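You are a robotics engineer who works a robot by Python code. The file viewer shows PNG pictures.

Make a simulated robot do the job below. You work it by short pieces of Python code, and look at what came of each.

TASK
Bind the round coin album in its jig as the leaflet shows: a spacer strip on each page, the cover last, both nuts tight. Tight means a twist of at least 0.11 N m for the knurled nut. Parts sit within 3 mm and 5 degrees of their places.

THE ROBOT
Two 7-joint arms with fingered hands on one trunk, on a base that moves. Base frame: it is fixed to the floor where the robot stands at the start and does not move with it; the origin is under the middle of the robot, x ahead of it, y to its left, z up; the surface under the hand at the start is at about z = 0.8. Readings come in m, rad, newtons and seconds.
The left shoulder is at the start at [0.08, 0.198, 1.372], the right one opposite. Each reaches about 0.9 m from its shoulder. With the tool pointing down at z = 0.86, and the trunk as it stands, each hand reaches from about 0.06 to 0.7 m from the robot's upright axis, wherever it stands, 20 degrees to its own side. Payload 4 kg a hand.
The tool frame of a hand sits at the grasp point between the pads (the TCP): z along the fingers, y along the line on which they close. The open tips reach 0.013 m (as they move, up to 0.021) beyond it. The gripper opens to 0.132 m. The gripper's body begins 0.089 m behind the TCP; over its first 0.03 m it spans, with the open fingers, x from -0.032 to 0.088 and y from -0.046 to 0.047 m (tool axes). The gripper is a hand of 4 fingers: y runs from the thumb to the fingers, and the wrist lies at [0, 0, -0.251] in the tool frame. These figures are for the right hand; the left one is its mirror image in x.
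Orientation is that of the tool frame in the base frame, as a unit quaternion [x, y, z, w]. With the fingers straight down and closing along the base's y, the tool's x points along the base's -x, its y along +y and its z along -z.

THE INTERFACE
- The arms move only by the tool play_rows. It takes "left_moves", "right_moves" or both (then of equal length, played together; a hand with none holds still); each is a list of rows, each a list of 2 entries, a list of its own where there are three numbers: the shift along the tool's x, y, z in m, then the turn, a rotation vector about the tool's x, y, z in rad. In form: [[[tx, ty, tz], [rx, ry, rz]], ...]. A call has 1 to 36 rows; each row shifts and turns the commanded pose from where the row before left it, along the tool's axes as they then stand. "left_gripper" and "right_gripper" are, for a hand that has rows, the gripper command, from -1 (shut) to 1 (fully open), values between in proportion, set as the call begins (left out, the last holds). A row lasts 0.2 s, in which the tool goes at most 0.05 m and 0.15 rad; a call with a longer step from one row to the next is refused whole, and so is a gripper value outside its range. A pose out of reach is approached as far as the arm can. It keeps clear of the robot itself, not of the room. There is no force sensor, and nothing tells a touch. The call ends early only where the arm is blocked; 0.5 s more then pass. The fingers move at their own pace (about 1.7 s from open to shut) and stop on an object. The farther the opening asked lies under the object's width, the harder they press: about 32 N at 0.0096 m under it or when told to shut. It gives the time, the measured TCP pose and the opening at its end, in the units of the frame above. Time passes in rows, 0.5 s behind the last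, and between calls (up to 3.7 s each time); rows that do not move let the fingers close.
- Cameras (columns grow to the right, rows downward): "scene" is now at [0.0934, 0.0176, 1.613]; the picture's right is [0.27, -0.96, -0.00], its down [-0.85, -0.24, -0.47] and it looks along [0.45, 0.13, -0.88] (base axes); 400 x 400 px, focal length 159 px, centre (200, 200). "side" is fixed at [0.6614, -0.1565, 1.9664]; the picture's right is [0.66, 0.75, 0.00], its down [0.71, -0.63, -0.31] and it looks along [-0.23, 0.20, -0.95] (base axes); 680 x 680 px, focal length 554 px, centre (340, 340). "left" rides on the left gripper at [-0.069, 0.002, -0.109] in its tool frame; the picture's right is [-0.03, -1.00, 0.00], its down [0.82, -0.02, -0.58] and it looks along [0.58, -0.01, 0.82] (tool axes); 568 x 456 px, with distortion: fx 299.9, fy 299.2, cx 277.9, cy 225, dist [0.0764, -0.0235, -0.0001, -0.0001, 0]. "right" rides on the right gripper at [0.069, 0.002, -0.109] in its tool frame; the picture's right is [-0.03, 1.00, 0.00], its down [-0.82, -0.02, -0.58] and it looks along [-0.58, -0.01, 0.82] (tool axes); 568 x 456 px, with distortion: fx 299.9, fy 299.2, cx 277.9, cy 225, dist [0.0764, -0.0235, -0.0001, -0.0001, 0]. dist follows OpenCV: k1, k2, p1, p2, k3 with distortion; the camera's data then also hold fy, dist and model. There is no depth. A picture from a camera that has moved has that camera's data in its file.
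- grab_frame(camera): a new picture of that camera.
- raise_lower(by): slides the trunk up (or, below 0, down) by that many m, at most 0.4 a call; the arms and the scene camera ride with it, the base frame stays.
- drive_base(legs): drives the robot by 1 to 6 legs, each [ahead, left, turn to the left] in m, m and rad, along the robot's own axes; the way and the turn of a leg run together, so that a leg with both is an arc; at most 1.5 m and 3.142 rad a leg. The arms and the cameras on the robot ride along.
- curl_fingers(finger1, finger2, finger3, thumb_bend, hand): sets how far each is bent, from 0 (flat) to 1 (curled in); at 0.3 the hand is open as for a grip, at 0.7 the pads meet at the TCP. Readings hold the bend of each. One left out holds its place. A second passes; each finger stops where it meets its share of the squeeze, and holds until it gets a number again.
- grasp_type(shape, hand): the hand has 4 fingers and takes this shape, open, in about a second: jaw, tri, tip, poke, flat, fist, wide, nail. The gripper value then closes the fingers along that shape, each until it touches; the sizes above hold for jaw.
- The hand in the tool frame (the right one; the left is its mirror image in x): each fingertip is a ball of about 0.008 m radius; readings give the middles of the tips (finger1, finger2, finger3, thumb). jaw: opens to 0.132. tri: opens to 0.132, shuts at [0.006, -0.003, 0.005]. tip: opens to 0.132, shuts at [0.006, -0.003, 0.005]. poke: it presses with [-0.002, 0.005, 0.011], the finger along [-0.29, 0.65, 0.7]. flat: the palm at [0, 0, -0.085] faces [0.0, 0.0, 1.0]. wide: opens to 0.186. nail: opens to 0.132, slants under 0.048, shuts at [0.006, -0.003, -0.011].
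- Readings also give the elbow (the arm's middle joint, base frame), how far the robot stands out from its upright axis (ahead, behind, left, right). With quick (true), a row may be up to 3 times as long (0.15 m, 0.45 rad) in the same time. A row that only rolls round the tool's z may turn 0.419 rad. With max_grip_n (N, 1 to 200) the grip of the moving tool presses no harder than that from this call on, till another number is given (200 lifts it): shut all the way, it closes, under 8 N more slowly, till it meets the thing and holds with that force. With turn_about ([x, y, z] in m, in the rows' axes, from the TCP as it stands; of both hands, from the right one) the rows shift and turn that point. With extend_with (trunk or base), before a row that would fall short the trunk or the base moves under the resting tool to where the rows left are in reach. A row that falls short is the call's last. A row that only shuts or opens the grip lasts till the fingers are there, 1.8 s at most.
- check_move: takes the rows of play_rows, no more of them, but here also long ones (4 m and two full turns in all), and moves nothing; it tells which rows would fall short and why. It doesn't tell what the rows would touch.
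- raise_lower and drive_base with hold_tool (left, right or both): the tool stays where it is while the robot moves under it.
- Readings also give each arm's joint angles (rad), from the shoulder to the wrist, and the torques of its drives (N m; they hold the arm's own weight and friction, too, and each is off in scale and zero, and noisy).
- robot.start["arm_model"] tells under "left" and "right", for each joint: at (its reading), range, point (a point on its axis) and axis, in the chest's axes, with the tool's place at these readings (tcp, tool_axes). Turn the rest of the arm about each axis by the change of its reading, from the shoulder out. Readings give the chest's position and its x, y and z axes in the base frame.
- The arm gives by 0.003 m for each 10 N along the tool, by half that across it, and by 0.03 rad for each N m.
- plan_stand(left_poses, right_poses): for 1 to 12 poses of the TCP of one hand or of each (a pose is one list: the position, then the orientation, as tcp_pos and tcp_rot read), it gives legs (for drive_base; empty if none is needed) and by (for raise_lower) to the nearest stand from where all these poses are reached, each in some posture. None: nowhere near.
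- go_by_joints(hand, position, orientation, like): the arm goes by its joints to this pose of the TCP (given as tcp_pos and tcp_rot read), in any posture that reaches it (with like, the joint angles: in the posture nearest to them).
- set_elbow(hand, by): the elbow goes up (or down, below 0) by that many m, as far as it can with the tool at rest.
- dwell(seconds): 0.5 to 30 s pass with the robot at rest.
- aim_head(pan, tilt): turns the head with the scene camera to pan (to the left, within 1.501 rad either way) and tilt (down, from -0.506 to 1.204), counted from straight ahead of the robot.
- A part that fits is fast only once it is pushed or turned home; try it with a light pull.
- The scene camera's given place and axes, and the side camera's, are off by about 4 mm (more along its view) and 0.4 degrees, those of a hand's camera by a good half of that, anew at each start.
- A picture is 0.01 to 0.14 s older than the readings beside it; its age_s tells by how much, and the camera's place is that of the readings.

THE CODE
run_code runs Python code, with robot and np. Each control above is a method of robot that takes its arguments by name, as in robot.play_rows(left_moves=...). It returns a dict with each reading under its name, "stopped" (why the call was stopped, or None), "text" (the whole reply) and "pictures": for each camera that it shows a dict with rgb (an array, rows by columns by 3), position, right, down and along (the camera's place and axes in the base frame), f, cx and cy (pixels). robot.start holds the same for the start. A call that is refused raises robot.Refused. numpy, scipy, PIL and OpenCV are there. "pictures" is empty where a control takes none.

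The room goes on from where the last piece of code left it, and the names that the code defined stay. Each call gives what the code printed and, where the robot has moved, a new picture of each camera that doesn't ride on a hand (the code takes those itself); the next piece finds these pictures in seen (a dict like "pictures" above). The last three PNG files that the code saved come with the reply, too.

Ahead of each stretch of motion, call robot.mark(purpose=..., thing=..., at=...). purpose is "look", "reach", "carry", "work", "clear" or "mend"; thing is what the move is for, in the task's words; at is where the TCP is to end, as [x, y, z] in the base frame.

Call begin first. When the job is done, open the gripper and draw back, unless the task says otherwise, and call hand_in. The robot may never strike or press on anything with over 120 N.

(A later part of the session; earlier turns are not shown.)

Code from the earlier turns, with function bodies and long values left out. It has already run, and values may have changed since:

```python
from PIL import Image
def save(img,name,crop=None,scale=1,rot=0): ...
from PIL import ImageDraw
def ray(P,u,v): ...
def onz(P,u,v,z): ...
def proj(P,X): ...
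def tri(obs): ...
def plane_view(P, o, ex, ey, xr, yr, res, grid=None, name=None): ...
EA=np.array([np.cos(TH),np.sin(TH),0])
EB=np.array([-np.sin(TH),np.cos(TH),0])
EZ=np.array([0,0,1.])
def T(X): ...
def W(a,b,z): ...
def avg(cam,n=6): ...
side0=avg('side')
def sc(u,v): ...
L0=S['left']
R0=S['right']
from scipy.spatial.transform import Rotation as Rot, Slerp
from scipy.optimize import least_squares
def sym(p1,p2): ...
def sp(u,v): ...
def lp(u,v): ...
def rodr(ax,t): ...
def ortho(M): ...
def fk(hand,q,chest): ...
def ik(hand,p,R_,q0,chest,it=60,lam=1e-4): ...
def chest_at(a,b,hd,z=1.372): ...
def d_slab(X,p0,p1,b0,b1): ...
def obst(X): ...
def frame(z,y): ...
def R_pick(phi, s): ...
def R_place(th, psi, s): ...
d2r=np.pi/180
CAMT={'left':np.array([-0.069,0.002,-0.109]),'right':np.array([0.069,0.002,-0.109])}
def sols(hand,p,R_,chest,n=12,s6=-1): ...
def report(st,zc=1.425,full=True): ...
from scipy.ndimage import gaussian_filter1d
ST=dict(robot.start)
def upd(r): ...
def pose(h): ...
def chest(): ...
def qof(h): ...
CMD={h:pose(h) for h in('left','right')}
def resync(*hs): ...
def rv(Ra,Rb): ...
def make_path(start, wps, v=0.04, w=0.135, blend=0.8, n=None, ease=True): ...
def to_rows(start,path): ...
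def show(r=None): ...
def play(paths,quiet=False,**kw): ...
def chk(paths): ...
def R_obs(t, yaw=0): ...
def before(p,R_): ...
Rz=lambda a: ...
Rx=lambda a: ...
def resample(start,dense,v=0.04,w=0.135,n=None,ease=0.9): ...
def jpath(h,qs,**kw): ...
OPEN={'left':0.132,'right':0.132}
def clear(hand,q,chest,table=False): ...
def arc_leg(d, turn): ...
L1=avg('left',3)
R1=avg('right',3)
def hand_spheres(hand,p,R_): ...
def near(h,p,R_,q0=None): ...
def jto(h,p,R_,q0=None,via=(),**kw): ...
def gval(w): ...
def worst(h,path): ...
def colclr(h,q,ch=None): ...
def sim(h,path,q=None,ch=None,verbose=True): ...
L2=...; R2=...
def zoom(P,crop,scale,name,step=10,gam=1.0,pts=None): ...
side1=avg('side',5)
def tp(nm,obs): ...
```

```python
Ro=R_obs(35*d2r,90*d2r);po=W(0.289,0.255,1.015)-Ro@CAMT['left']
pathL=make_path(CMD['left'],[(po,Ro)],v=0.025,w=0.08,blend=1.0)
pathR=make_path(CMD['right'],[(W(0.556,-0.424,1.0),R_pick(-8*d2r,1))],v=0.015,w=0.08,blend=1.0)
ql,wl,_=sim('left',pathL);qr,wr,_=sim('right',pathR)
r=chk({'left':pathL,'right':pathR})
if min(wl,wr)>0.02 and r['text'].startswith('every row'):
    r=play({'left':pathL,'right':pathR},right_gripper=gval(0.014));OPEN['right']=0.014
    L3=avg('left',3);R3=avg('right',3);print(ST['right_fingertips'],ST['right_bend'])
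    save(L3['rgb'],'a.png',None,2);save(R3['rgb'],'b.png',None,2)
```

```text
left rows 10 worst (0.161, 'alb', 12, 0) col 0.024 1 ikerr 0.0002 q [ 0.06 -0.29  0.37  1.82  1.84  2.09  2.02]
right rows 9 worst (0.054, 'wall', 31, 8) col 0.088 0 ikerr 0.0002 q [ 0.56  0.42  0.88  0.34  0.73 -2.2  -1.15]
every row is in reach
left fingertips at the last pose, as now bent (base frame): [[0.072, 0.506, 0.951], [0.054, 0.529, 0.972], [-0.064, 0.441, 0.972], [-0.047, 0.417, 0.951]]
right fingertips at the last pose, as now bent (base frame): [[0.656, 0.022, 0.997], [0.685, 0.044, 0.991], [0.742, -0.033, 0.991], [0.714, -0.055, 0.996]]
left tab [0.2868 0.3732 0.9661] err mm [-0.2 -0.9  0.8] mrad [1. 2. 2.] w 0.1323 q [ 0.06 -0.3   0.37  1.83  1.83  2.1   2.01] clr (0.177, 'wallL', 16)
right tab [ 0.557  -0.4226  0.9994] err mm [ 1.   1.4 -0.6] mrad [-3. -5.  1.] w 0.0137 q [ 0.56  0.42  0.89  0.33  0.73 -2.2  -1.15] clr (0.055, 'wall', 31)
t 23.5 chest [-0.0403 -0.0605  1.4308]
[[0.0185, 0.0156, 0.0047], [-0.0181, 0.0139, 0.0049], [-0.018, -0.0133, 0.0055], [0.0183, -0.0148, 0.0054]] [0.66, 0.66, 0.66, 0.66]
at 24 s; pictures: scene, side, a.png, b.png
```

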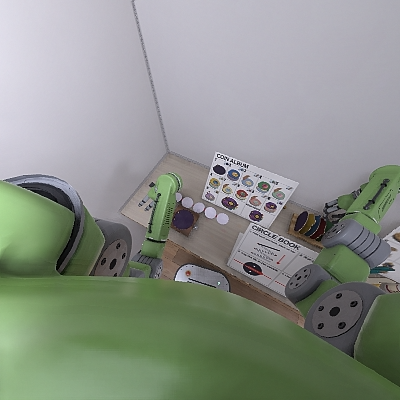

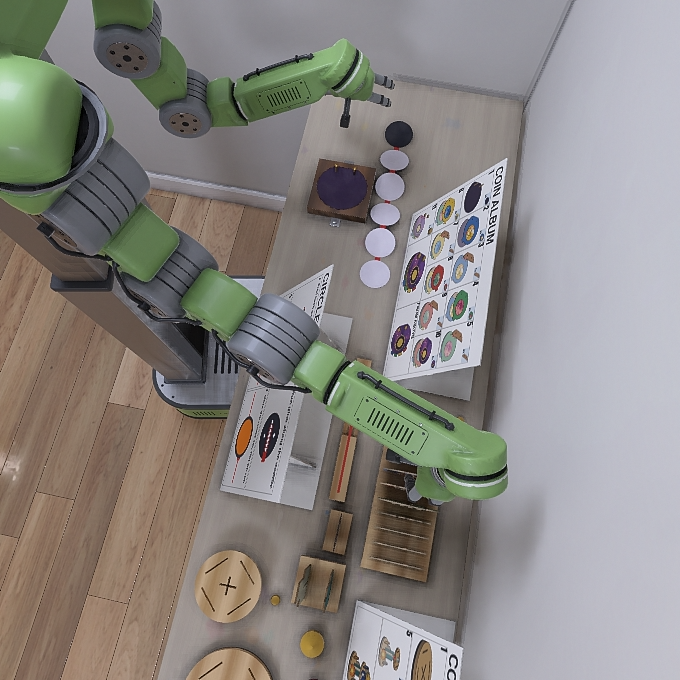

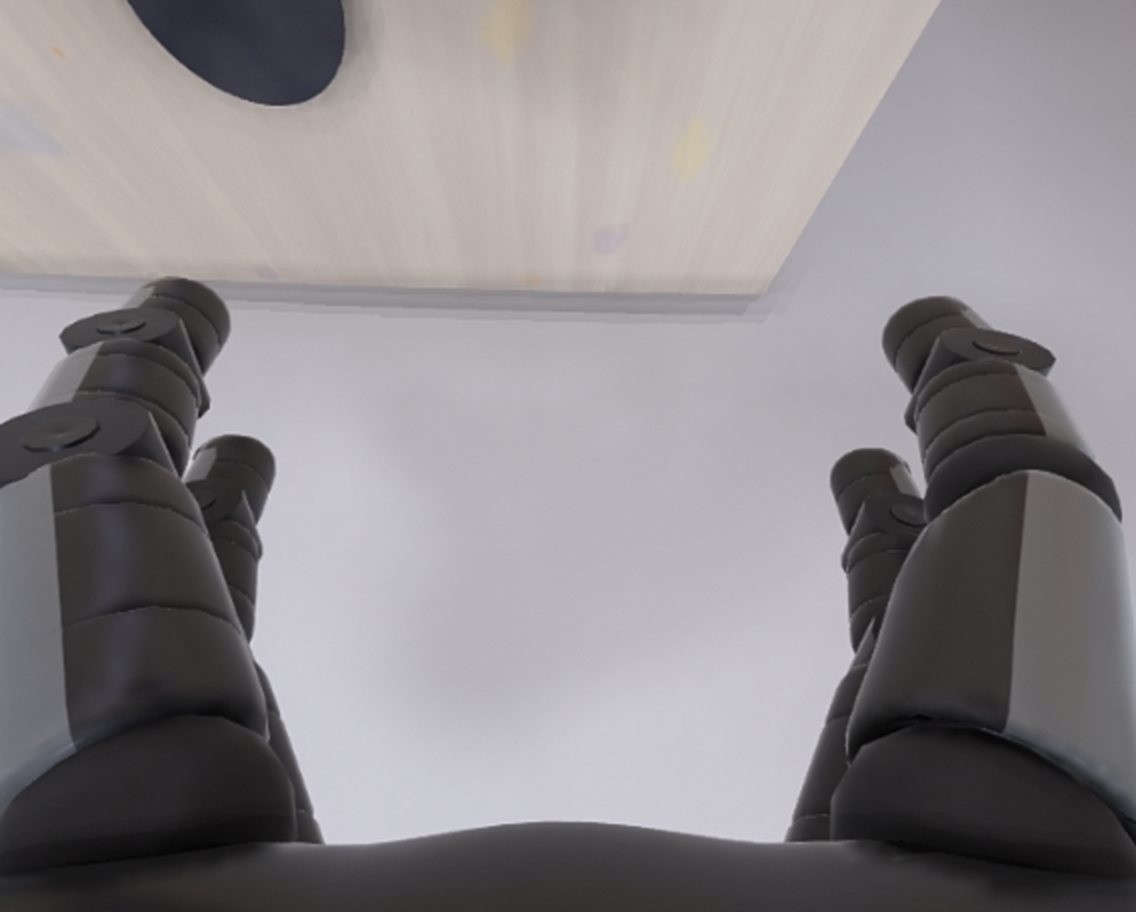

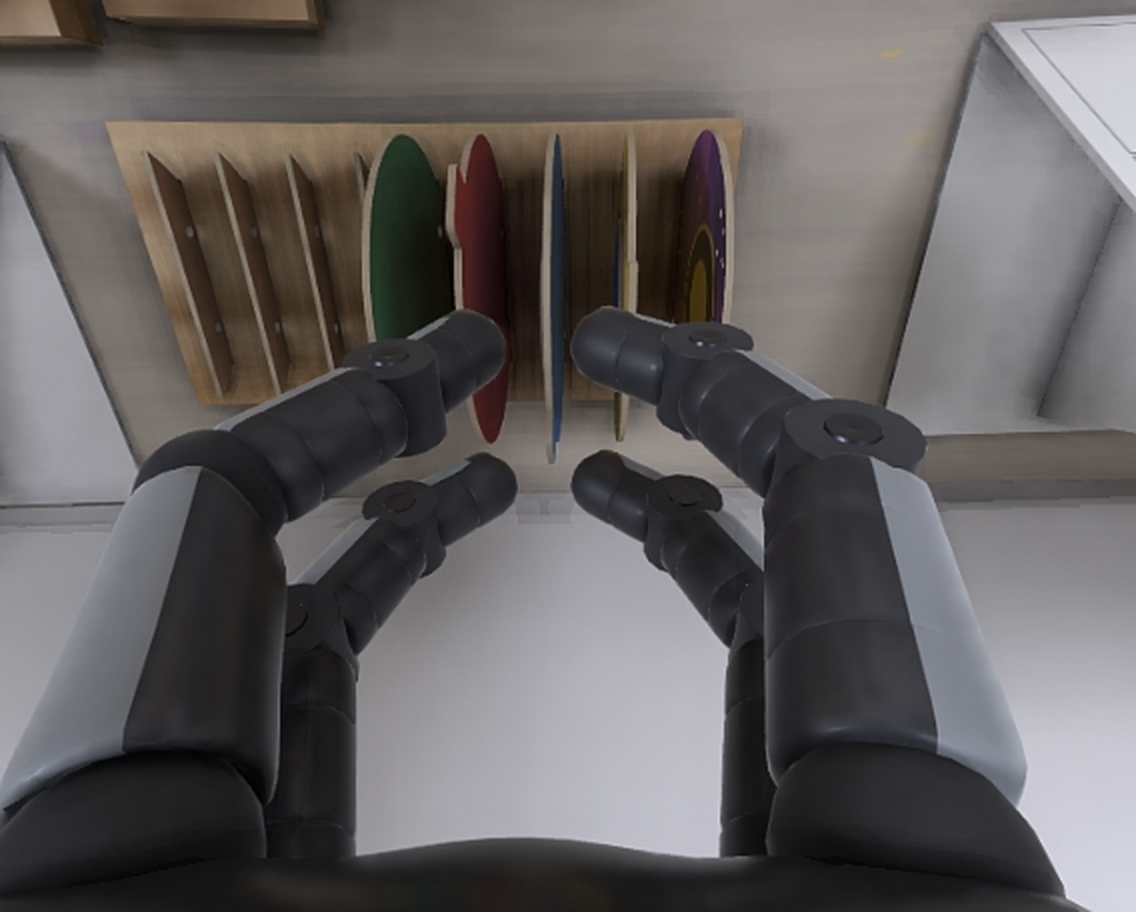

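```python
def tool_view(P,h,x0,name,yr=(-0.075,0.075),zr=(-0.075,0.03),res=0.00015,pose_=None):
    p,R_=pose_ or pose(h)
    return plane_view(P,p+R_[:,0]*x0,R_[:,1],-R_[:,2],yr,(-zr[1],-zr[0]),res,0.01,name)
R3g=dict(R3);R3g['rgb']=(255*(R3['rgb']/255.)**0.6).astype(np.uint8)
tool_view(R3g,'right',0.018,'a.png')
zoom(R3,(45,50,215,215),7,'b.png',gam=0.7)
zoom(R3,(205,50,380,240),6,'c.png',gam=0.7)
poseR3=pose('right')
```

```text
at 24 s; pictures: a.png, b.png, c.png
```

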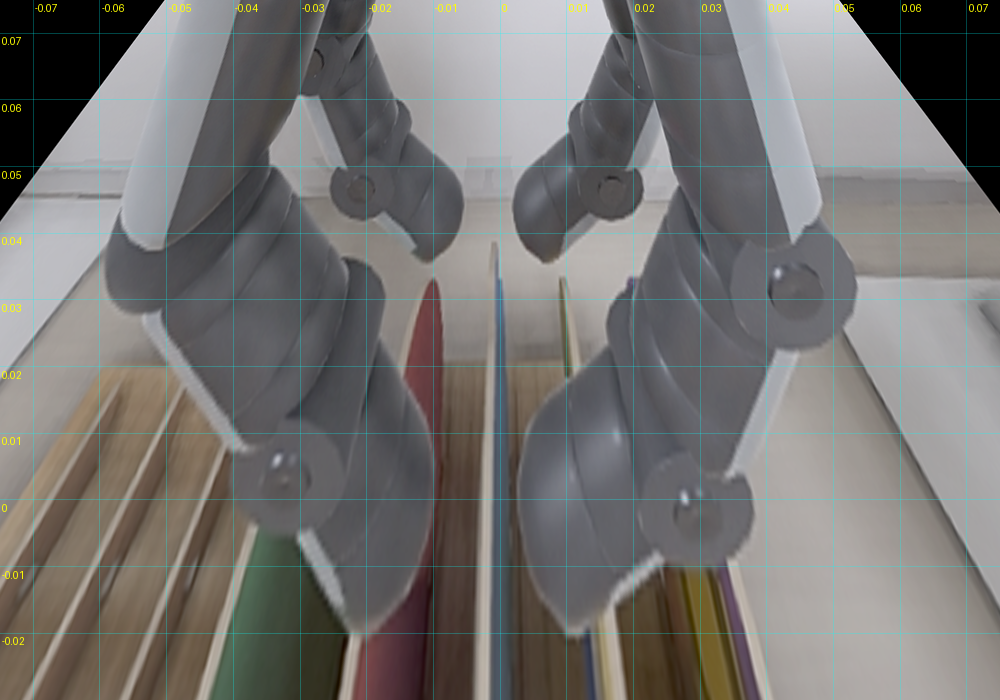

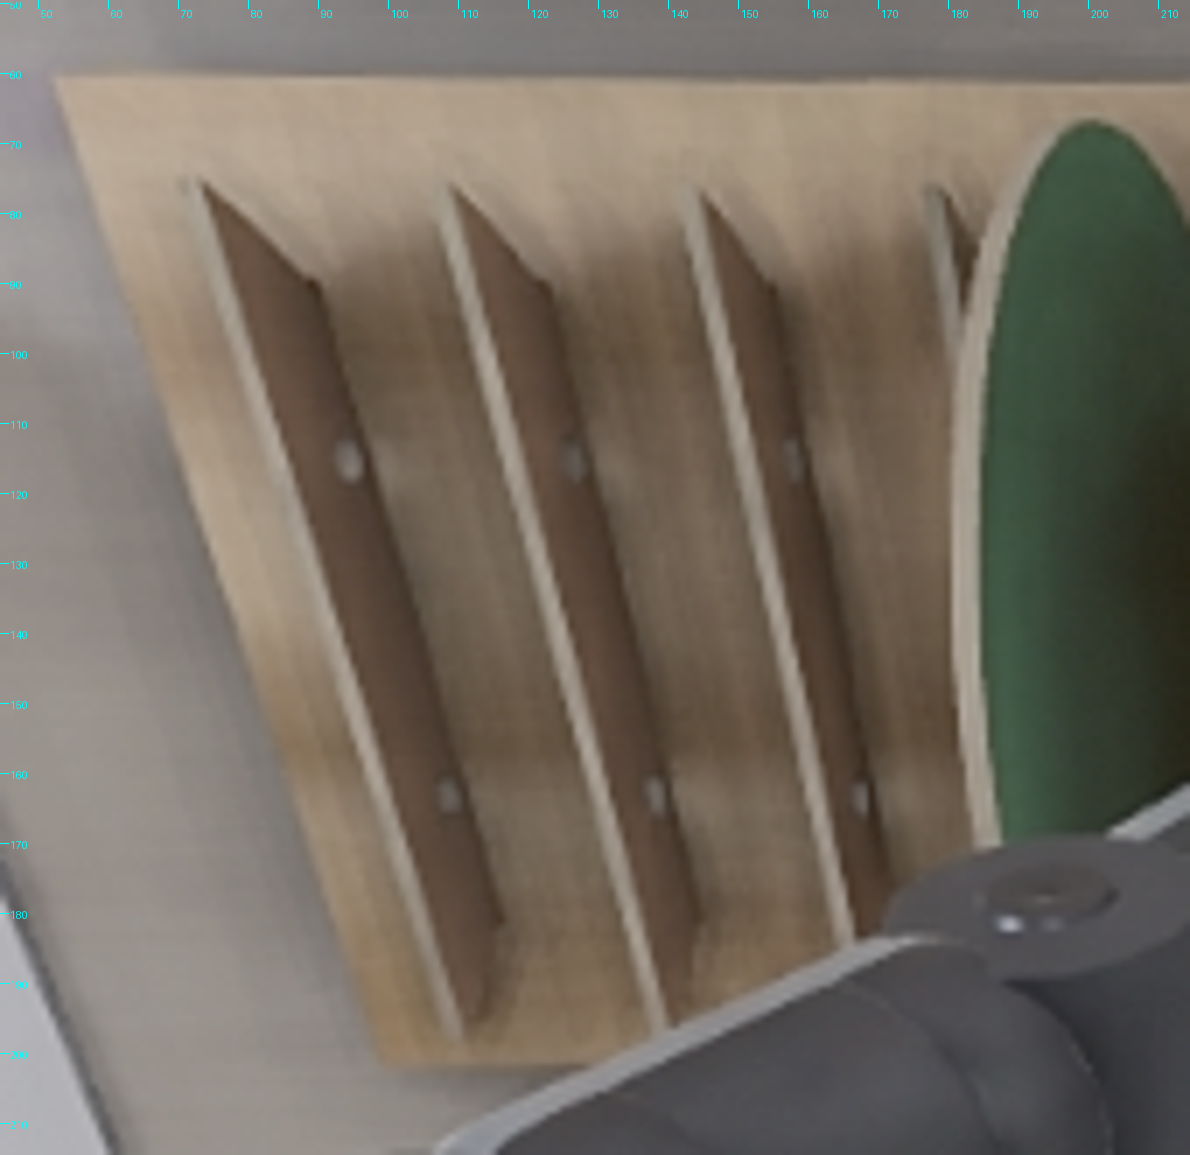

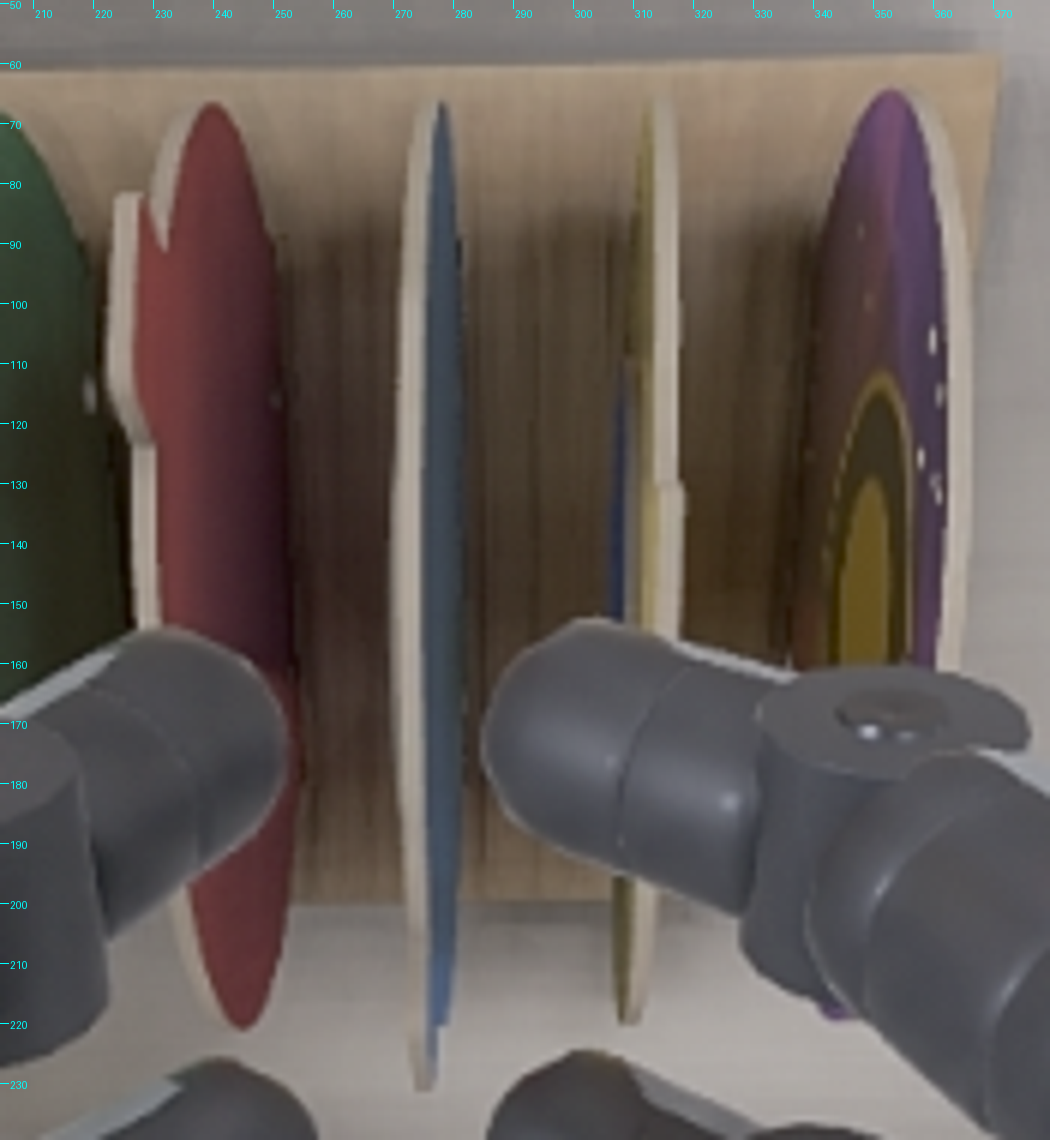

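```python
zoom(R3,(130,140,400,330),4,'a.png',gam=0.55)
zoom(R2,(65,135,480,300),3,'b.png',gam=0.55)
p,R_=poseR3
print('cam in tool',R_.T@(R3['position']-p),R_.T@R3['right'],R_.T@R3['down'],R_.T@R3['along'])
p,R_=pose('left');print('cam in tool',R_.T@(L3['position']-p),R_.T@L3['right'],R_.T@L3['down'],R_.T@L3['along'])
p=np.array(robot.start['right_tcp_pos']);R_=Rot.from_quat(robot.start['right_tcp_rot']).as_matrix();print('cam in tool',R_.T@(R0['position']-p),R_.T@R0['right'],R_.T@R0['down'],R_.T@R0['along'])
```

```text
cam in tool [ 0.0688  0.001  -0.1081] [-0.0241  0.9997 -0.0008] [-0.8184 -0.0202 -0.5744] [-0.5742 -0.0131  0.8186]
cam in tool [-0.0678  0.0011 -0.1108] [-0.026  -0.9997  0.001 ] [ 0.8152 -0.0217 -0.5786] [ 0.5784 -0.0143  0.8157]
cam in tool [ 0.0673  0.0033 -0.1093] [-0.0275  0.9996  0.0014] [-0.8162 -0.0217 -0.5774] [-0.5772 -0.0169  0.8165]
at 24 s; pictures: a.png, b.png
```

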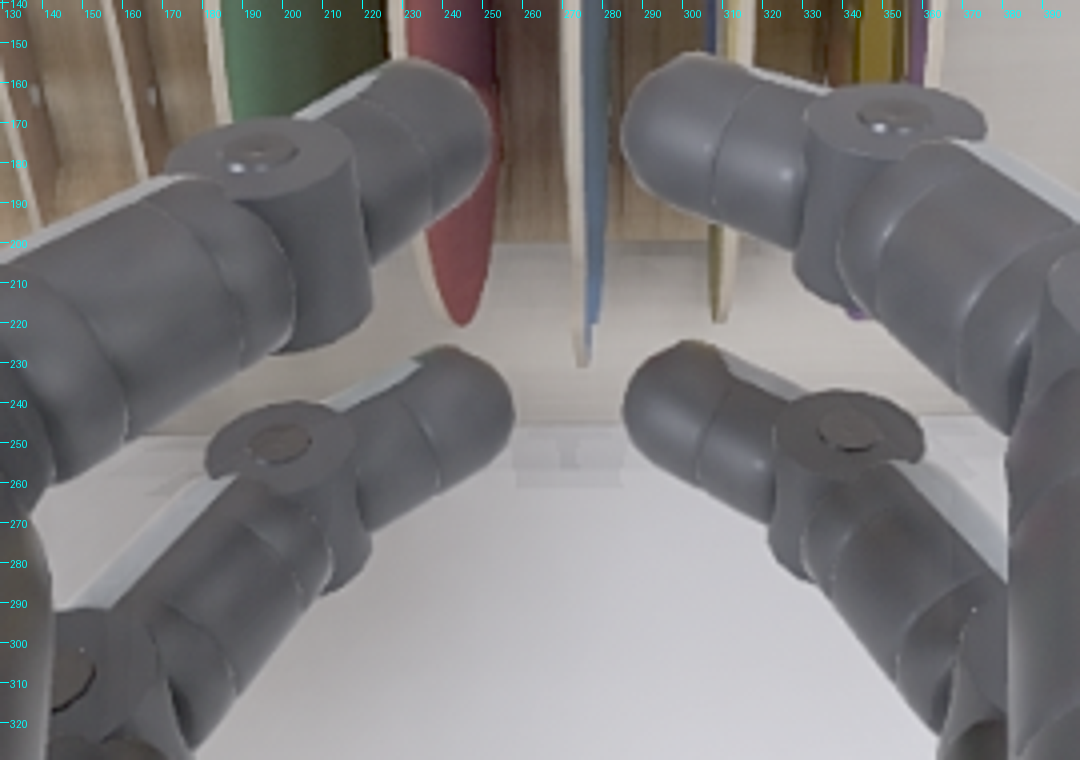

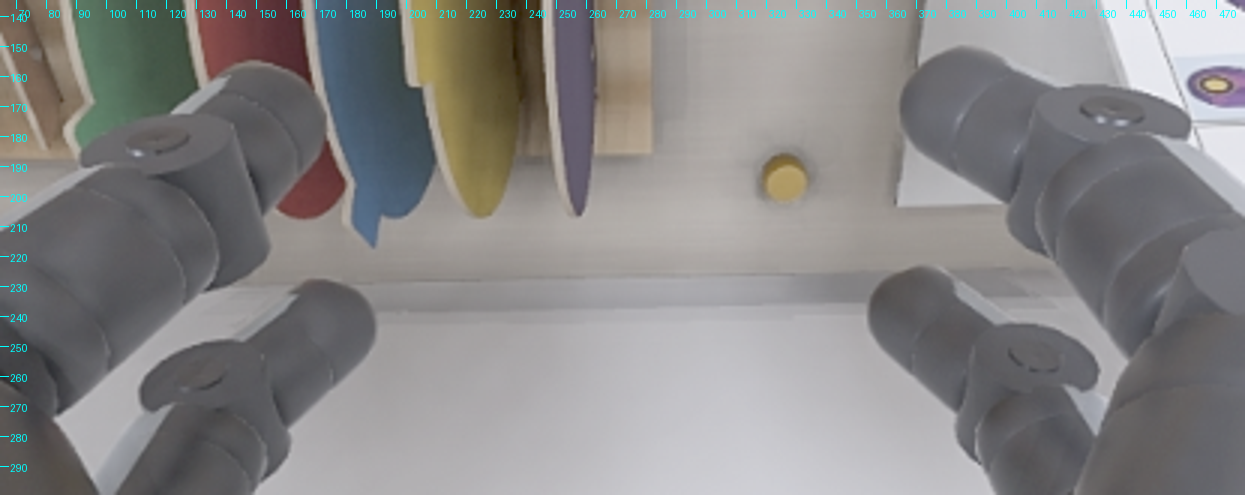

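```python
from scipy.ndimage import map_coordinates,gaussian_filter
def camtool(h):
    s=1 if h=='right' else -1
    al=np.array([-0.577*s,-0.0142,0.8165]);ri=np.array([-0.0258,0.9997*s,0.0]);al/=np.linalg.norm(al);ri-=al*(ri@al);ri/=np.linalg.norm(ri)
    return dict(position=np.array([0.0686*s,0.002,-0.1093]),right=ri,down=np.cross(al,ri),along=al,f=299.9,fy=299.2,cx=277.9,cy=225.0,dist=R0['dist'])
def edge_along(img,p0,dirv,rng_=6,sign=1):
    t=np.arange(-rng_,rng_+.01,0.1);pts=p0[None]+t[:,None]*dirv[None]
    v=map_coordinates(img,[pts[:,1],pts[:,0]],order=3,mode='nearest');g=np.gradient(gaussian_filter1d(v,4))*sign
    i=int(np.argmax(g));return pts[i],g[i]
def tip_edges(P,h,tips,off):
    C=camtool(h);g=P['rgb'].astype(float).mean(2);out=[]
    for X in tips:
        X=np.array(X);c=proj(C,X)+off;rad=0.008/np.linalg.norm(X-C['position'])*300*1.05
        inward=np.sign(278-c[0]);pts=[]
        for a in np.linspace(-0.7,0.8,14):
            d=np.array([inward*np.cos(a),np.sin(a)]);p_,gg=edge_along(g,c+rad*d,d,6)
            if gg>0.8: pts.append(p_)
        out.append((X,np.array(pts)))
    return out
def adj(C,x):
    D=dict(C);Rm=Rot.from_rotvec(x[3:6]).as_matrix();D['position']=C['position']+x[:3]
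    for k in('right','down','along'): D[k]=Rm@C[k]
    return D
def fitcam(h,data):
    C=camtool(h)
    def f(x):
        D=adj(C,x);r=[]
        for X,pts in data:
            if len(pts)==0: continue
            d=ray(D,pts[:,0],pts[:,1]);v=X-D['position'];r+=list((np.linalg.norm(np.cross(d,v),axis=1)-x[6])/0.0003)
        return np.r_[r,x[:3]/0.0025,x[3:6]/0.004,(x[6]-0.008)/0.0005]
    s=least_squares(f,np.r_[np.zeros(6),0.008],loss='soft_l1');print(h,s.x*1000,'rms',np.std(s.fun));return s.x
op=[[x,y,0.005] for x in(.018,-.018) for y in(.074,-.074)]
dR=tip_edges(R1,'right',op,np.array([-7,6]))+tip_edges(R3,'right',[[-.018,.0149,.005],[-.018,-.0149,.005],[.018,.0149,.005]],np.array([-7,6]))
xR=fitcam('right',dR)
print([np.round(proj(camtool('left'),X),1) for X in op])
dL=tip_edges(L3,'left',op,np.array([0,0]));xL=fitcam('left',dL)
zoom(R1,(60,130,490,280),3,'a.png',pts=np.vstack([d[1] for d in dR[:4]]))
zoom(L3,(60,130,490,280),3,'b.png',pts=np.vstack([d[1] for d in dL]))
```

```text
right [ 3.0039  2.7112  1.0799 -2.6627  0.8393 -2.0588  8.284 ] rms 2.0929895222258286
[array([118.7, 231.8]), array([434.1, 238.3]), array([ 92.3, 158.7]), array([464.1, 167.7])]
left [ 1.5215 -0.1353  4.0282  1.2371  0.2223  0.5208  9.5099] rms 0.8951222574463591
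at 24 s; pictures: a.png, b.png
```

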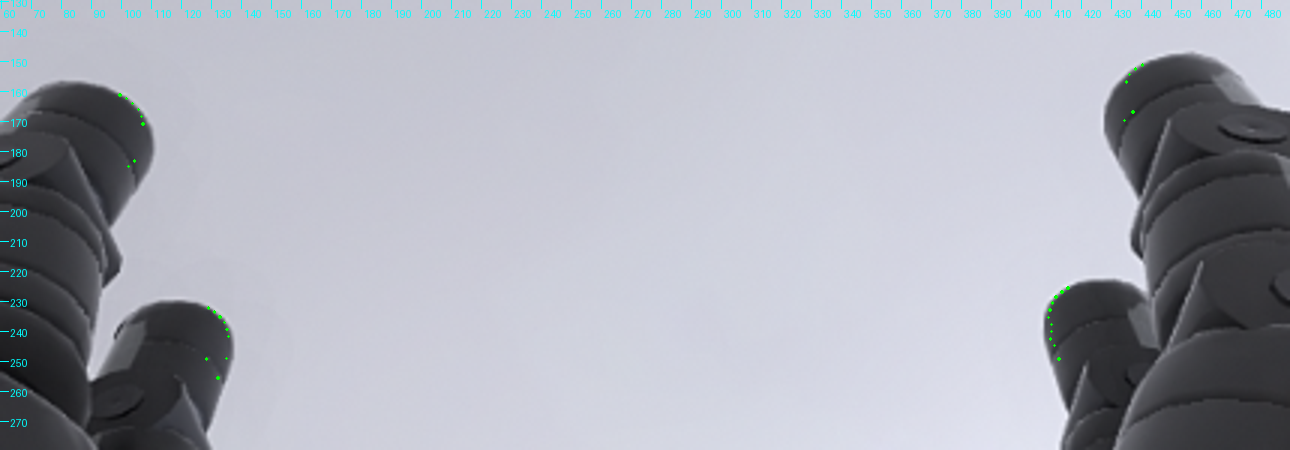

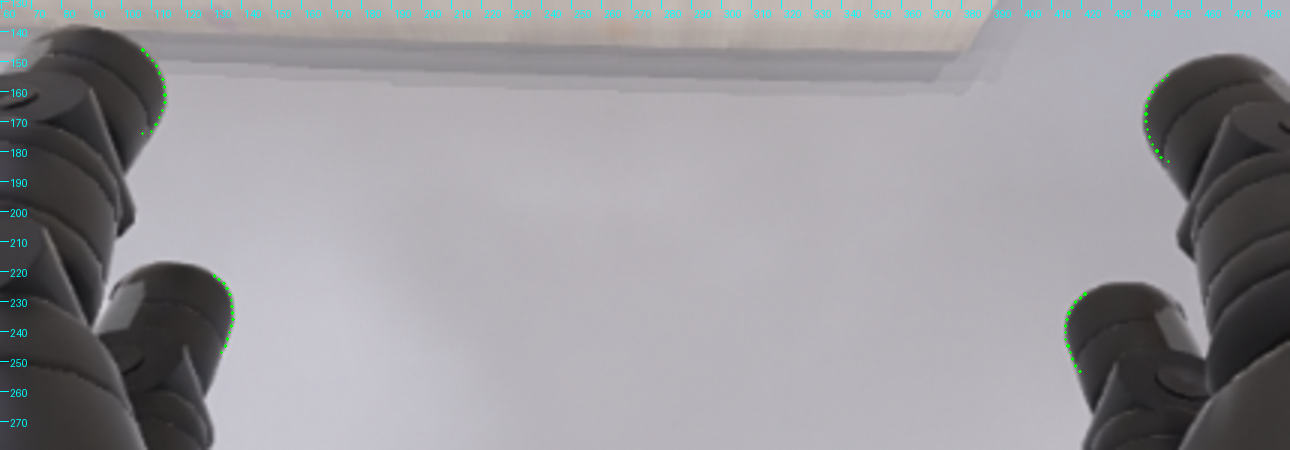

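```python
def tip_edges(P,h,tips,off):
    C=camtool(h);g=P['rgb'].astype(float).mean(2);out=[]
    for X in tips:
        X=np.array(X);c=proj(C,X)+off;rad=0.008/np.linalg.norm(X-C['position'])*300*(1+2.6*abs(X[1]))
        inward=np.sign(278-c[0]);pts=[]
        for a in np.linspace(-0.7,0.5,14):
            d=np.array([inward*np.cos(a),np.sin(a)]);p_,gg=edge_along(g,c+rad*d,d,9)
            if gg>1.5: pts.append(p_)
        out.append((X,np.array(pts).reshape(-1,2)))
    return out
def fitcam(h,data,sr=0.00005):
    C=camtool(h)
    def f(x):
        D=adj(C,x);r=[]
        for X,pts in data:
            if len(pts)==0: continue
            d=ray(D,pts[:,0],pts[:,1]);v=X-D['position'];r+=list((np.linalg.norm(np.cross(d,v),axis=1)-x[6])/0.0008)
        return np.r_[r,x[:3]/0.0025,x[3:6]/0.004,(x[6]-0.008)/sr]
    s=least_squares(f,np.r_[np.zeros(6),0.008]);print(h,s.x*1000,'rms mm',np.std(s.fun[:-7])*.8);return s.x
dR=tip_edges(R1,'right',op,np.array([-7,6]))+tip_edges(R3,'right',[[-.018,.0149,.005],[-.018,-.0149,.005]],np.array([-7,6]))
xR=fitcam('right',dR);fitcam('right',dR,0.001)
dL=tip_edges(L3,'left',op,np.array([0,0]));xL=fitcam('left',dL)
zoom(R1,(60,130,490,280),3,'a.png',pts=np.vstack([d[1] for d in dR[:4]]))
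def fix(P,h):
    # corrected camera: apply the fitted mount error (tool frame) to a picture's stated pose
    C=camtool(h);D=adj(C,xR if h=='right' else xL)
    B=np.column_stack([P['right'],P['down'],P['along']]);B=ortho(B);Bc=np.column_stack([C['right'],C['down'],C['along']]);Rt=B@Bc.T
    Q=dict(P);Q['position']=P['position']+Rt@(D['position']-C['position'])
    for k in('right','down','along'): Q[k]=Rt@D[k]
    Q['toolR']=Rt;Q['toolp']=P['position']-Rt@C['position'];return Q
r2,r3=fix(R2,'right'),fix(R3,'right')
for nm,a,b in [('rackNL',(281.3,58),(371,59)),('rackFR',(45.5,187),(98.8,201.3)),('sp4far',(52.5,184.3),(109.8,198.2)),('sp4near',(1,72.3),(72,75)),('sp3near',(34,72.4),(107.5,75.7)),('sp2near',(67,73),(143,76)),
  ('sp4holeN',(29,107.3),(94.4,115.3)),('sp4holeF',(49.5,152.3),(108.7,163)),('sp3holeN',(59,107.7),(126.6,115.3)),('sp3holeF',(76.5,152.2),(138.2,163)),('slot4N',(22,84.7),(89.5,90.3)),('slot4F',(58.7,168),(116,181)),
  ('redtabN',(119.4,86.3),(226,81.5)),('redtabF',(117.4,113.5),(224.8,113)),('redtab rootF',(127,123.5),(228.6,123.7)),('yeltabN',(200,131.2),(316.3,130)),('bluetabF',(188,217),(275,231)),('albBR',(393.5,15),(494.5,11)),('albfootFR',(364,203.5),(442,217.5))]:
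    tp(nm,[(r2,*a),(r3,*b)])
```

```text
right [ 4.535   3.1806 -0.7994 -1.9269  1.5768  0.5871  8.0269] rms mm 0.25009157540250687
right [ 4.2315  3.1429 -0.1005 -1.9257  1.5172  0.4325  8.3174] rms mm 0.221794298163577
left [-0.2407 -0.2666  0.6267  0.143  -0.7459  0.0991  8.0027] rms mm 0.1447248614096908
rackNL [ 0.4952 -0.3387  0.8196] [(-0.03, -0.14), (0.01, 0.15)]
rackFR [ 0.6194 -0.6084  0.8203] [(-0.15, -0.4), (0.12, 0.43)]
sp4far [ 0.6098 -0.5871  0.8358] [(-0.09, -0.24), (0.07, 0.26)]
sp4near [ 0.5026 -0.5819  0.8413] [(-0.63, -0.7), (0.55, 0.78)]
sp3near [ 0.5031 -0.5556  0.8391] [(-0.41, -0.53), (0.35, 0.58)]
sp2near [ 0.5034 -0.5273  0.8398] [(-0.41, -0.6), (0.34, 0.65)]
sp4holeN [ 0.5341 -0.5831  0.826 ] [(-0.11, -0.15), (0.09, 0.16)]
sp4holeF [ 0.5783 -0.5847  0.8237] [(-0.34, -0.61), (0.28, 0.66)]
sp3holeN [ 0.5342 -0.5544  0.8272] [(-0.16, -0.26), (0.14, 0.28)]
sp3holeF [ 0.578  -0.5558  0.8258] [(-0.21, -0.45), (0.18, 0.48)]
slot4N [ 0.5143 -0.5813  0.8247] [(-0.38, -0.47), (0.32, 0.51)]
slot4F [ 0.5972 -0.5847  0.8207] [(-0.08, -0.19), (0.07, 0.2)]
redtabN [ 0.5056 -0.4494  0.9155] [(-0.26, -0.5), (0.19, 0.57)]
redtabF [ 0.5211 -0.4503  0.927 ] [(0.12, 0.27), (-0.09, -0.3)]
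redtab rootF [ 0.5289 -0.4499  0.9191] [(-0.22, -0.5), (0.16, 0.57)]
yeltabN [ 0.5319 -0.3962  0.9311] [(-0.11, -0.38), (0.07, 0.44)]
bluetabF [ 0.6094 -0.4234  0.9134] [(-0.04, -0.4), (0.04, 0.45)]
albBR [ 0.4658 -0.2361  0.8016] [(-0.05, -0.94), (-0.04, 1.0)]
albfootFR [ 0.652  -0.2403  0.8129] [(-0.04, -0.55), (0.07, 0.6)]
at 24 s; pictures: a.png
```

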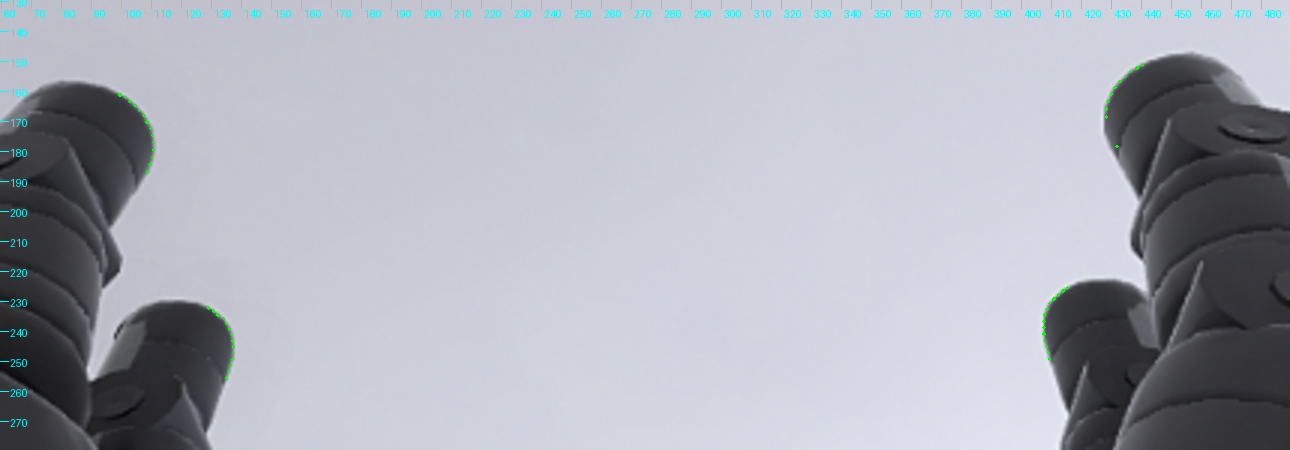

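```python
l0,l1,l2=fix(L0,'left'),fix(L1,'left'),fix(L2,'left')
tp('jigNR',[(l0,175.9,257.6),(l1,250.3,86)])
tp('bracket screw',[(l0,146,210),(l1,275,11)])
tp('jigNL',[(l1,115,50.3),(l2,366.3,144.7)])
for z in(0.826,0.83,0.834):
    b1=onz(l2,308.8,121.7,z);b2=onz(l2,257.4,129.5,z);print(z,T(b1),T(b2),np.linalg.norm(b1-b2),'NL',T(onz(l2,366.3,144.7,z)),T(onz(l1,115,50.3,z)))
    for b_,uv in((b1,(311.2,138.5)),(b2,(255.6,146.5))):
        hs=np.arange(0,0.04,0.0002);e=[np.linalg.norm(proj(l2,b_+[0,0,h_])-uv) for h_ in hs];print('  h',hs[np.argmin(e)],min(e))
print('circ BL',T(onz(l1,431,151,0.806)),'TL ray',[T(onz(l0,246,184,z)) for z in(1.06,1.07,1.08)])
for t_,yaw in((-36,90),(-30,90),(-36,110),(-36,70),(-25,90),(-20,90)):
    Ro=R_obs(t_*d2r,yaw*d2r);f_=np.cos(yaw*d2r)*EA+np.sin(yaw*d2r)*EB;vw=(-t_-12)*d2r
    cam=W(0.289,0.255,0.858)+0.168*(np.sin(vw)*f_+np.cos(vw)*EZ);po=cam-Ro@CAMT['left']
    q,e=near('left',po,Ro);print(t_,yaw,np.round(q,2),round(e,4),clear('left',q,chest(),True),T(po))
```

```text
jigNR [0.2197 0.1366 0.8284] [(-0.04, -0.03), (0.01, 0.07)]
bracket screw [0.288  0.1252 0.8085] [(0.11, 0.06), (-0.01, -0.19)]
jigNL [0.2225 0.2647 0.8488] [(0.06, 0.35), (-0.36, 0.07)]
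0.826 [0.2654 0.2489 0.826 ] [0.3093 0.2491 0.826 ] 0.04396703680582793 NL [0.2169 0.278  0.826 ] [0.2181 0.2743 0.826 ]
  h 0.029 0.25691141004133106
  h 0.029 0.04884143622354238
0.83 [0.2655 0.2471 0.83  ] [0.3088 0.2472 0.83  ] 0.04324610589023088 NL [0.2179 0.2757 0.83  ] [0.2189 0.2726 0.83  ]
  h 0.0286 0.25656198454942913
  h 0.0284 0.05657217745501427
0.834 [0.2656 0.2452 0.834 ] [0.3082 0.2453 0.834 ] 0.04252517497463381 NL [0.2188 0.2733 0.834 ] [0.2197 0.2709 0.834 ]
  h 0.028 0.2621506855887876
  h 0.028 0.03365571454034869
circ BL [ 0.1915 -0.104   0.806 ] TL ray [array([ 0.3341, -0.1008,  1.06  ]), array([ 0.3376, -0.1048,  1.07  ]), array([ 0.3412, -0.1088,  1.08  ])]
-36 90 [0.62 0.12 0.32 1.12 2.47 2.67 1.29] 0.0001 (0.052, 'table', 16) [0.287  0.3151 0.8827]
-30 90 [0.57 0.03 0.36 1.25 2.44 2.65 1.35] 0.0 (0.06, 'table', 20) [0.287  0.3122 0.8889]
-36 110 [ 0.73 -0.04  0.26  1.4   2.68  2.53  1.66] 0.0 (0.052, 'table', 20) [0.2666 0.3108 0.8827]
-36 70 [0.49 0.28 0.31 0.88 2.32 2.71 1.  ] 0.0002 (0.052, 'table', 16) [0.3077 0.3121 0.8827]
-25 90 [ 0.53 -0.03  0.38  1.35  2.41  2.62  1.41] 0.0001 (0.066, 'table', 16) [0.287  0.3093 0.8937]
-20 90 [ 0.49 -0.08  0.39  1.44  2.38  2.58  1.48] 0.0 (0.072, 'table', 16) [0.287  0.3059 0.8983]
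at 24 s; pictures: none, as the robot has not moved
```

```python
def color_edge(P,p0,d,rng_=3.0):
    t=np.arange(-rng_,rng_+.01,0.1);pts=p0[None]+t[:,None]*d[None]
    img=P.setdefault('_f',(P['rgb']/255.)**0.7)
    v=np.stack([map_coordinates(img[...,k],[pts[:,1],pts[:,0]],order=1,mode='nearest') for k in range(3)],1)
    g=np.linalg.norm(np.gradient(gaussian_filter1d(v,5,axis=0),axis=0),axis=1)
    i=int(np.argmax(g));return pts[i],g[i]*10,(0<i<len(t)-1)
def curve_edges(P,fn,ts,rng_=3.0,gmin=0.02):
    out=[]
    for t in ts:
        a=proj(P,fn(t));b=proj(P,fn(t+1e-3));n=np.array([b[1]-a[1],a[0]-b[0]]);n/=np.linalg.norm(n)
        if not(3<a[0]<P['rgb'].shape[1]-4 and 3<a[1]<P['rgb'].shape[0]-4): continue
        p_,g,ok=color_edge(P,a,n,rng_)
        if ok and g>gmin: out.append((t,p_,n))
    return out
# back board in jig from l1,l2
x=np.array([0.2875,0.207,0.827,0.06])
circ=lambda x:(lambda t:W(x[0]+x[3]*np.sin(t),x[1]-x[3]*np.cos(t),x[2]))
for it in range(4):
    E=[(P,curve_edges(P,circ(x),np.arange(-2.5,2.5,0.04),5 if it<2 else 2)) for P in(l1,l2)]
    s=least_squares(lambda y:np.array([(proj(P,circ(y)(t))-p_)@n for P,e in E for t,p_,n in e]+[(y[2]-0.827)/0.0005]),x,loss='soft_l1',f_scale=0.5);x=s.x
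print('board',x,np.std(s.fun))
print('spine',T(onz(l2,280,142.2,x[2])),T(onz(l2,300,139.7,x[2])),T(onz(l2,265,144.5,x[2])))
# pages in rack: +b face rim in r2, and r3
def pg(y,i): return lambda t:W(y[0]+y[2]*np.sin(t),y[3+i]+y[8+i]*y[2]*np.cos(t)+y[13]*y[2]*np.sin(t),y[1]+y[2]*np.cos(t))
y=np.array([0.5565,0.865,0.06,-0.363,-0.392,-0.4195,-0.4475,-0.4755,-.02,-.02,-.02,-.02,-.02,-0.005])
ts=np.arange(-2,2,0.05)
zoom(R2,(70,50,290,230),5,'a.png',gam=0.7,pts=[proj(r2,pg(y,i)(t)) for i in range(5) for t in ts])
zoom(R3,(170,50,380,240),5,'b.png',gam=0.7,pts=[proj(r3,pg(y,i)(t)) for i in range(5) for t in ts])
```

```text
board [0.2871 0.2082 0.8272 0.0602] 0.8062213053449333
spine [0.2919 0.263  0.8272] [0.2743 0.2633 0.8272] [0.3053 0.2632 0.8272]
at 24 s; pictures: a.png, b.png
```

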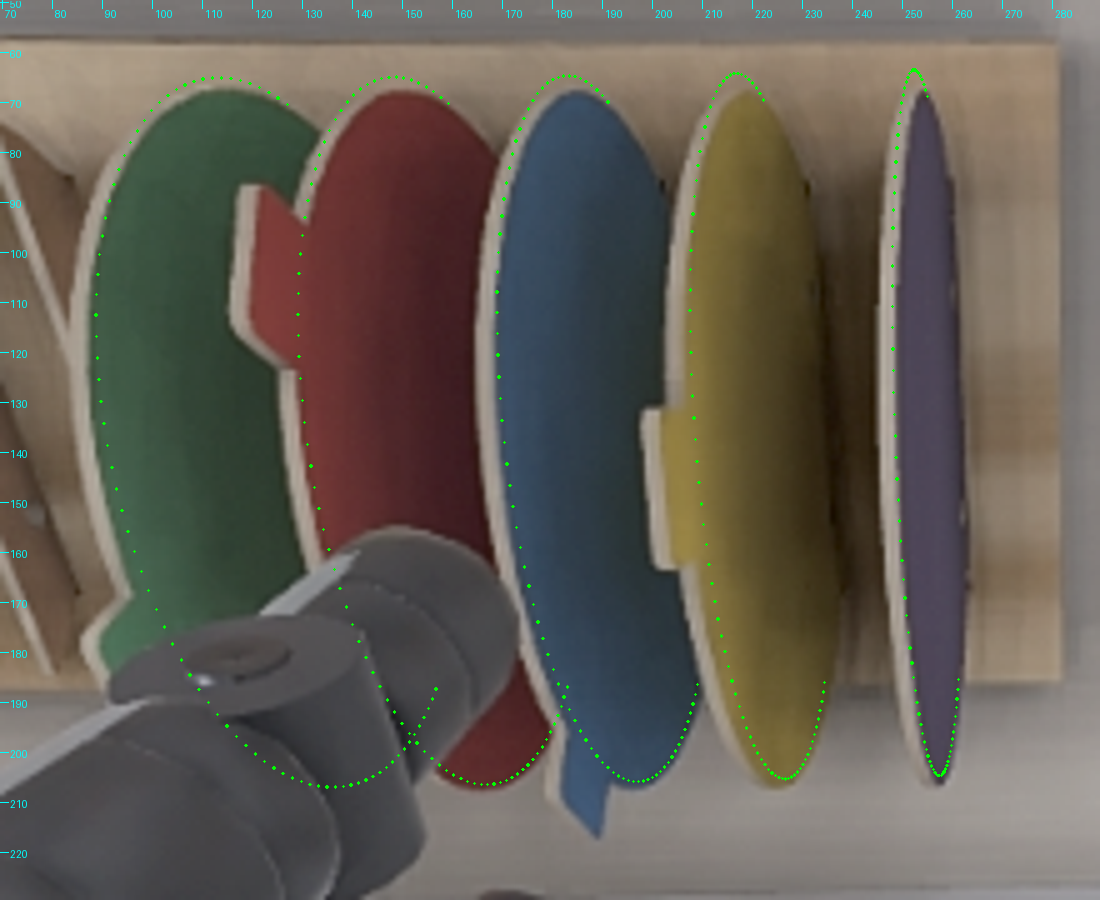

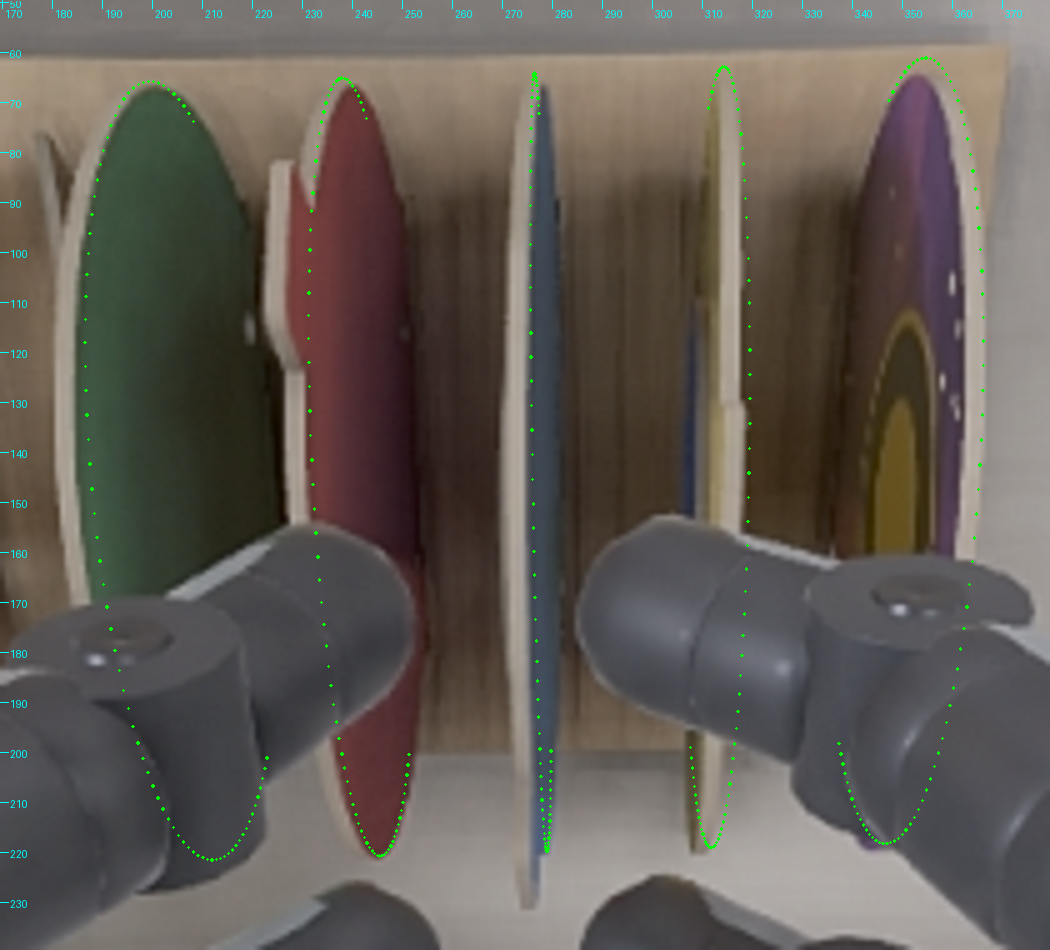

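```python
def sat_edge(P,fn,ts,inward_sign=None,rng_=3.0):
    # edge where the coloured face ends: largest fall of chroma
    img=P['rgb'].astype(float);ch=(img.max(2)-img.min(2))/(img.max(2)+15)
    return curve_edges(P,fn,ts,rng_)
rngs={('r2',0):[(-1.9,1.7)],('r2',1):[(-1.9,-0.5),(0.15,1.9)],('r2',2):[(-1.9,0.25),(1.1,1.9)],('r2',3):[(-1.9,-0.9),(-0.35,-0.05),(1.25,1.9)],('r2',4):[(-1.9,-0.05)],
      ('r3',3):[(-1.9,-0.95),(-0.4,-0.2),(0.8,1.9)],('r3',4):[(-1.9,-0.1)],('r3',2):[(-1.0,0.2)]}
y=np.array([0.558,0.865,0.06,-0.3625,-0.392,-0.4195,-0.4475,-0.4755,-.02,-.02,-.02,-.02,-.02,-0.005]);PP={'r2':r2,'r3':r3}
for it in range(4):
    E=[(PP[k],i,curve_edges(PP[k],pg(y,i),np.concatenate([np.arange(a,b,0.04) for a,b in v]),3 if it==0 else 1.6)) for (k,i),v in rngs.items()]
    s=least_squares(lambda z:np.array([(proj(P,pg(z,i)(t))-p_)@n for P,i,e in E for t,p_,n in e]+[(z[2]-0.06)/0.00003]),y,loss='soft_l1',f_scale=0.4);y=s.x
print(y,np.std(s.fun))
RACK=y.copy()
def on_page(P,i,u,v,y=RACK):
    d=T(ray(P,u,v));o=T(P['position']);n=np.array([-y[13],1,-y[8+i]]);c=np.array([y[0],y[3+i],y[1]])
    X=o+d*((c-o)@n)/(d@n);da,dz=X[0]-y[0],X[2]-y[1];return np.round([np.degrees(np.arctan2(da,dz)),1000*np.hypot(da,dz)],1)
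print('red tab',on_page(r2,3,121.2,86.3),on_page(r2,3,119.3,113),on_page(r2,3,131,94.5),on_page(r2,3,128.7,123.5))
print('yel tab',on_page(r2,1,201.7,131.2),on_page(r2,1,203.7,163))
print('blue tab',on_page(r2,2,181.3,209),on_page(r2,2,189,217),on_page(r2,2,182.3,196))
print('green tab',on_page(r2,4,89.3,178),on_page(r2,4,95.7,168.5))
print('thick',[ (318-313.6)*np.linalg.norm(W(0.53,-0.394,0.92)-r3['position'])/300*.97, (275.2-270.5)*np.linalg.norm(W(0.53,-0.42,0.92)-r3['position'])/300*.97])
print('wall', T(onz(r3,200,246.5,0.803)),T(onz(r3,330,244.5,0.803)),T(onz(r2,300,226.5,0.803)))
zoom(R2,(70,50,290,230),5,'a.png',gam=0.7,pts=[proj(r2,pg(y,i)(t)) for i in range(5) for t in ts])
```

```text
[ 0.5581  0.8654  0.06   -0.362  -0.3912 -0.4188 -0.447  -0.4757 -0.0384 -0.0649 -0.0505 -0.0481 -0.0541 -0.0156] 0.39462970389186475
red tab [-46.7  71.7] [-31.5  71.5] [-49.6  60. ] [-28.5  60.1]
yel tab [-21.6  70.6] [-4.4 71.8]
blue tab [30.5 71.6] [46.  70.9] [27.3 61.4]
green tab [ 4.2 70.5] [ 1.6 60.3]
thick [np.float64(0.0028607109819887193), np.float64(0.0030327955723758854)]
wall [ 0.6877 -0.5178  0.803 ] [ 0.6893 -0.3597  0.803 ] [ 0.6903 -0.3173  0.803 ]
at 24 s; pictures: a.png
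```

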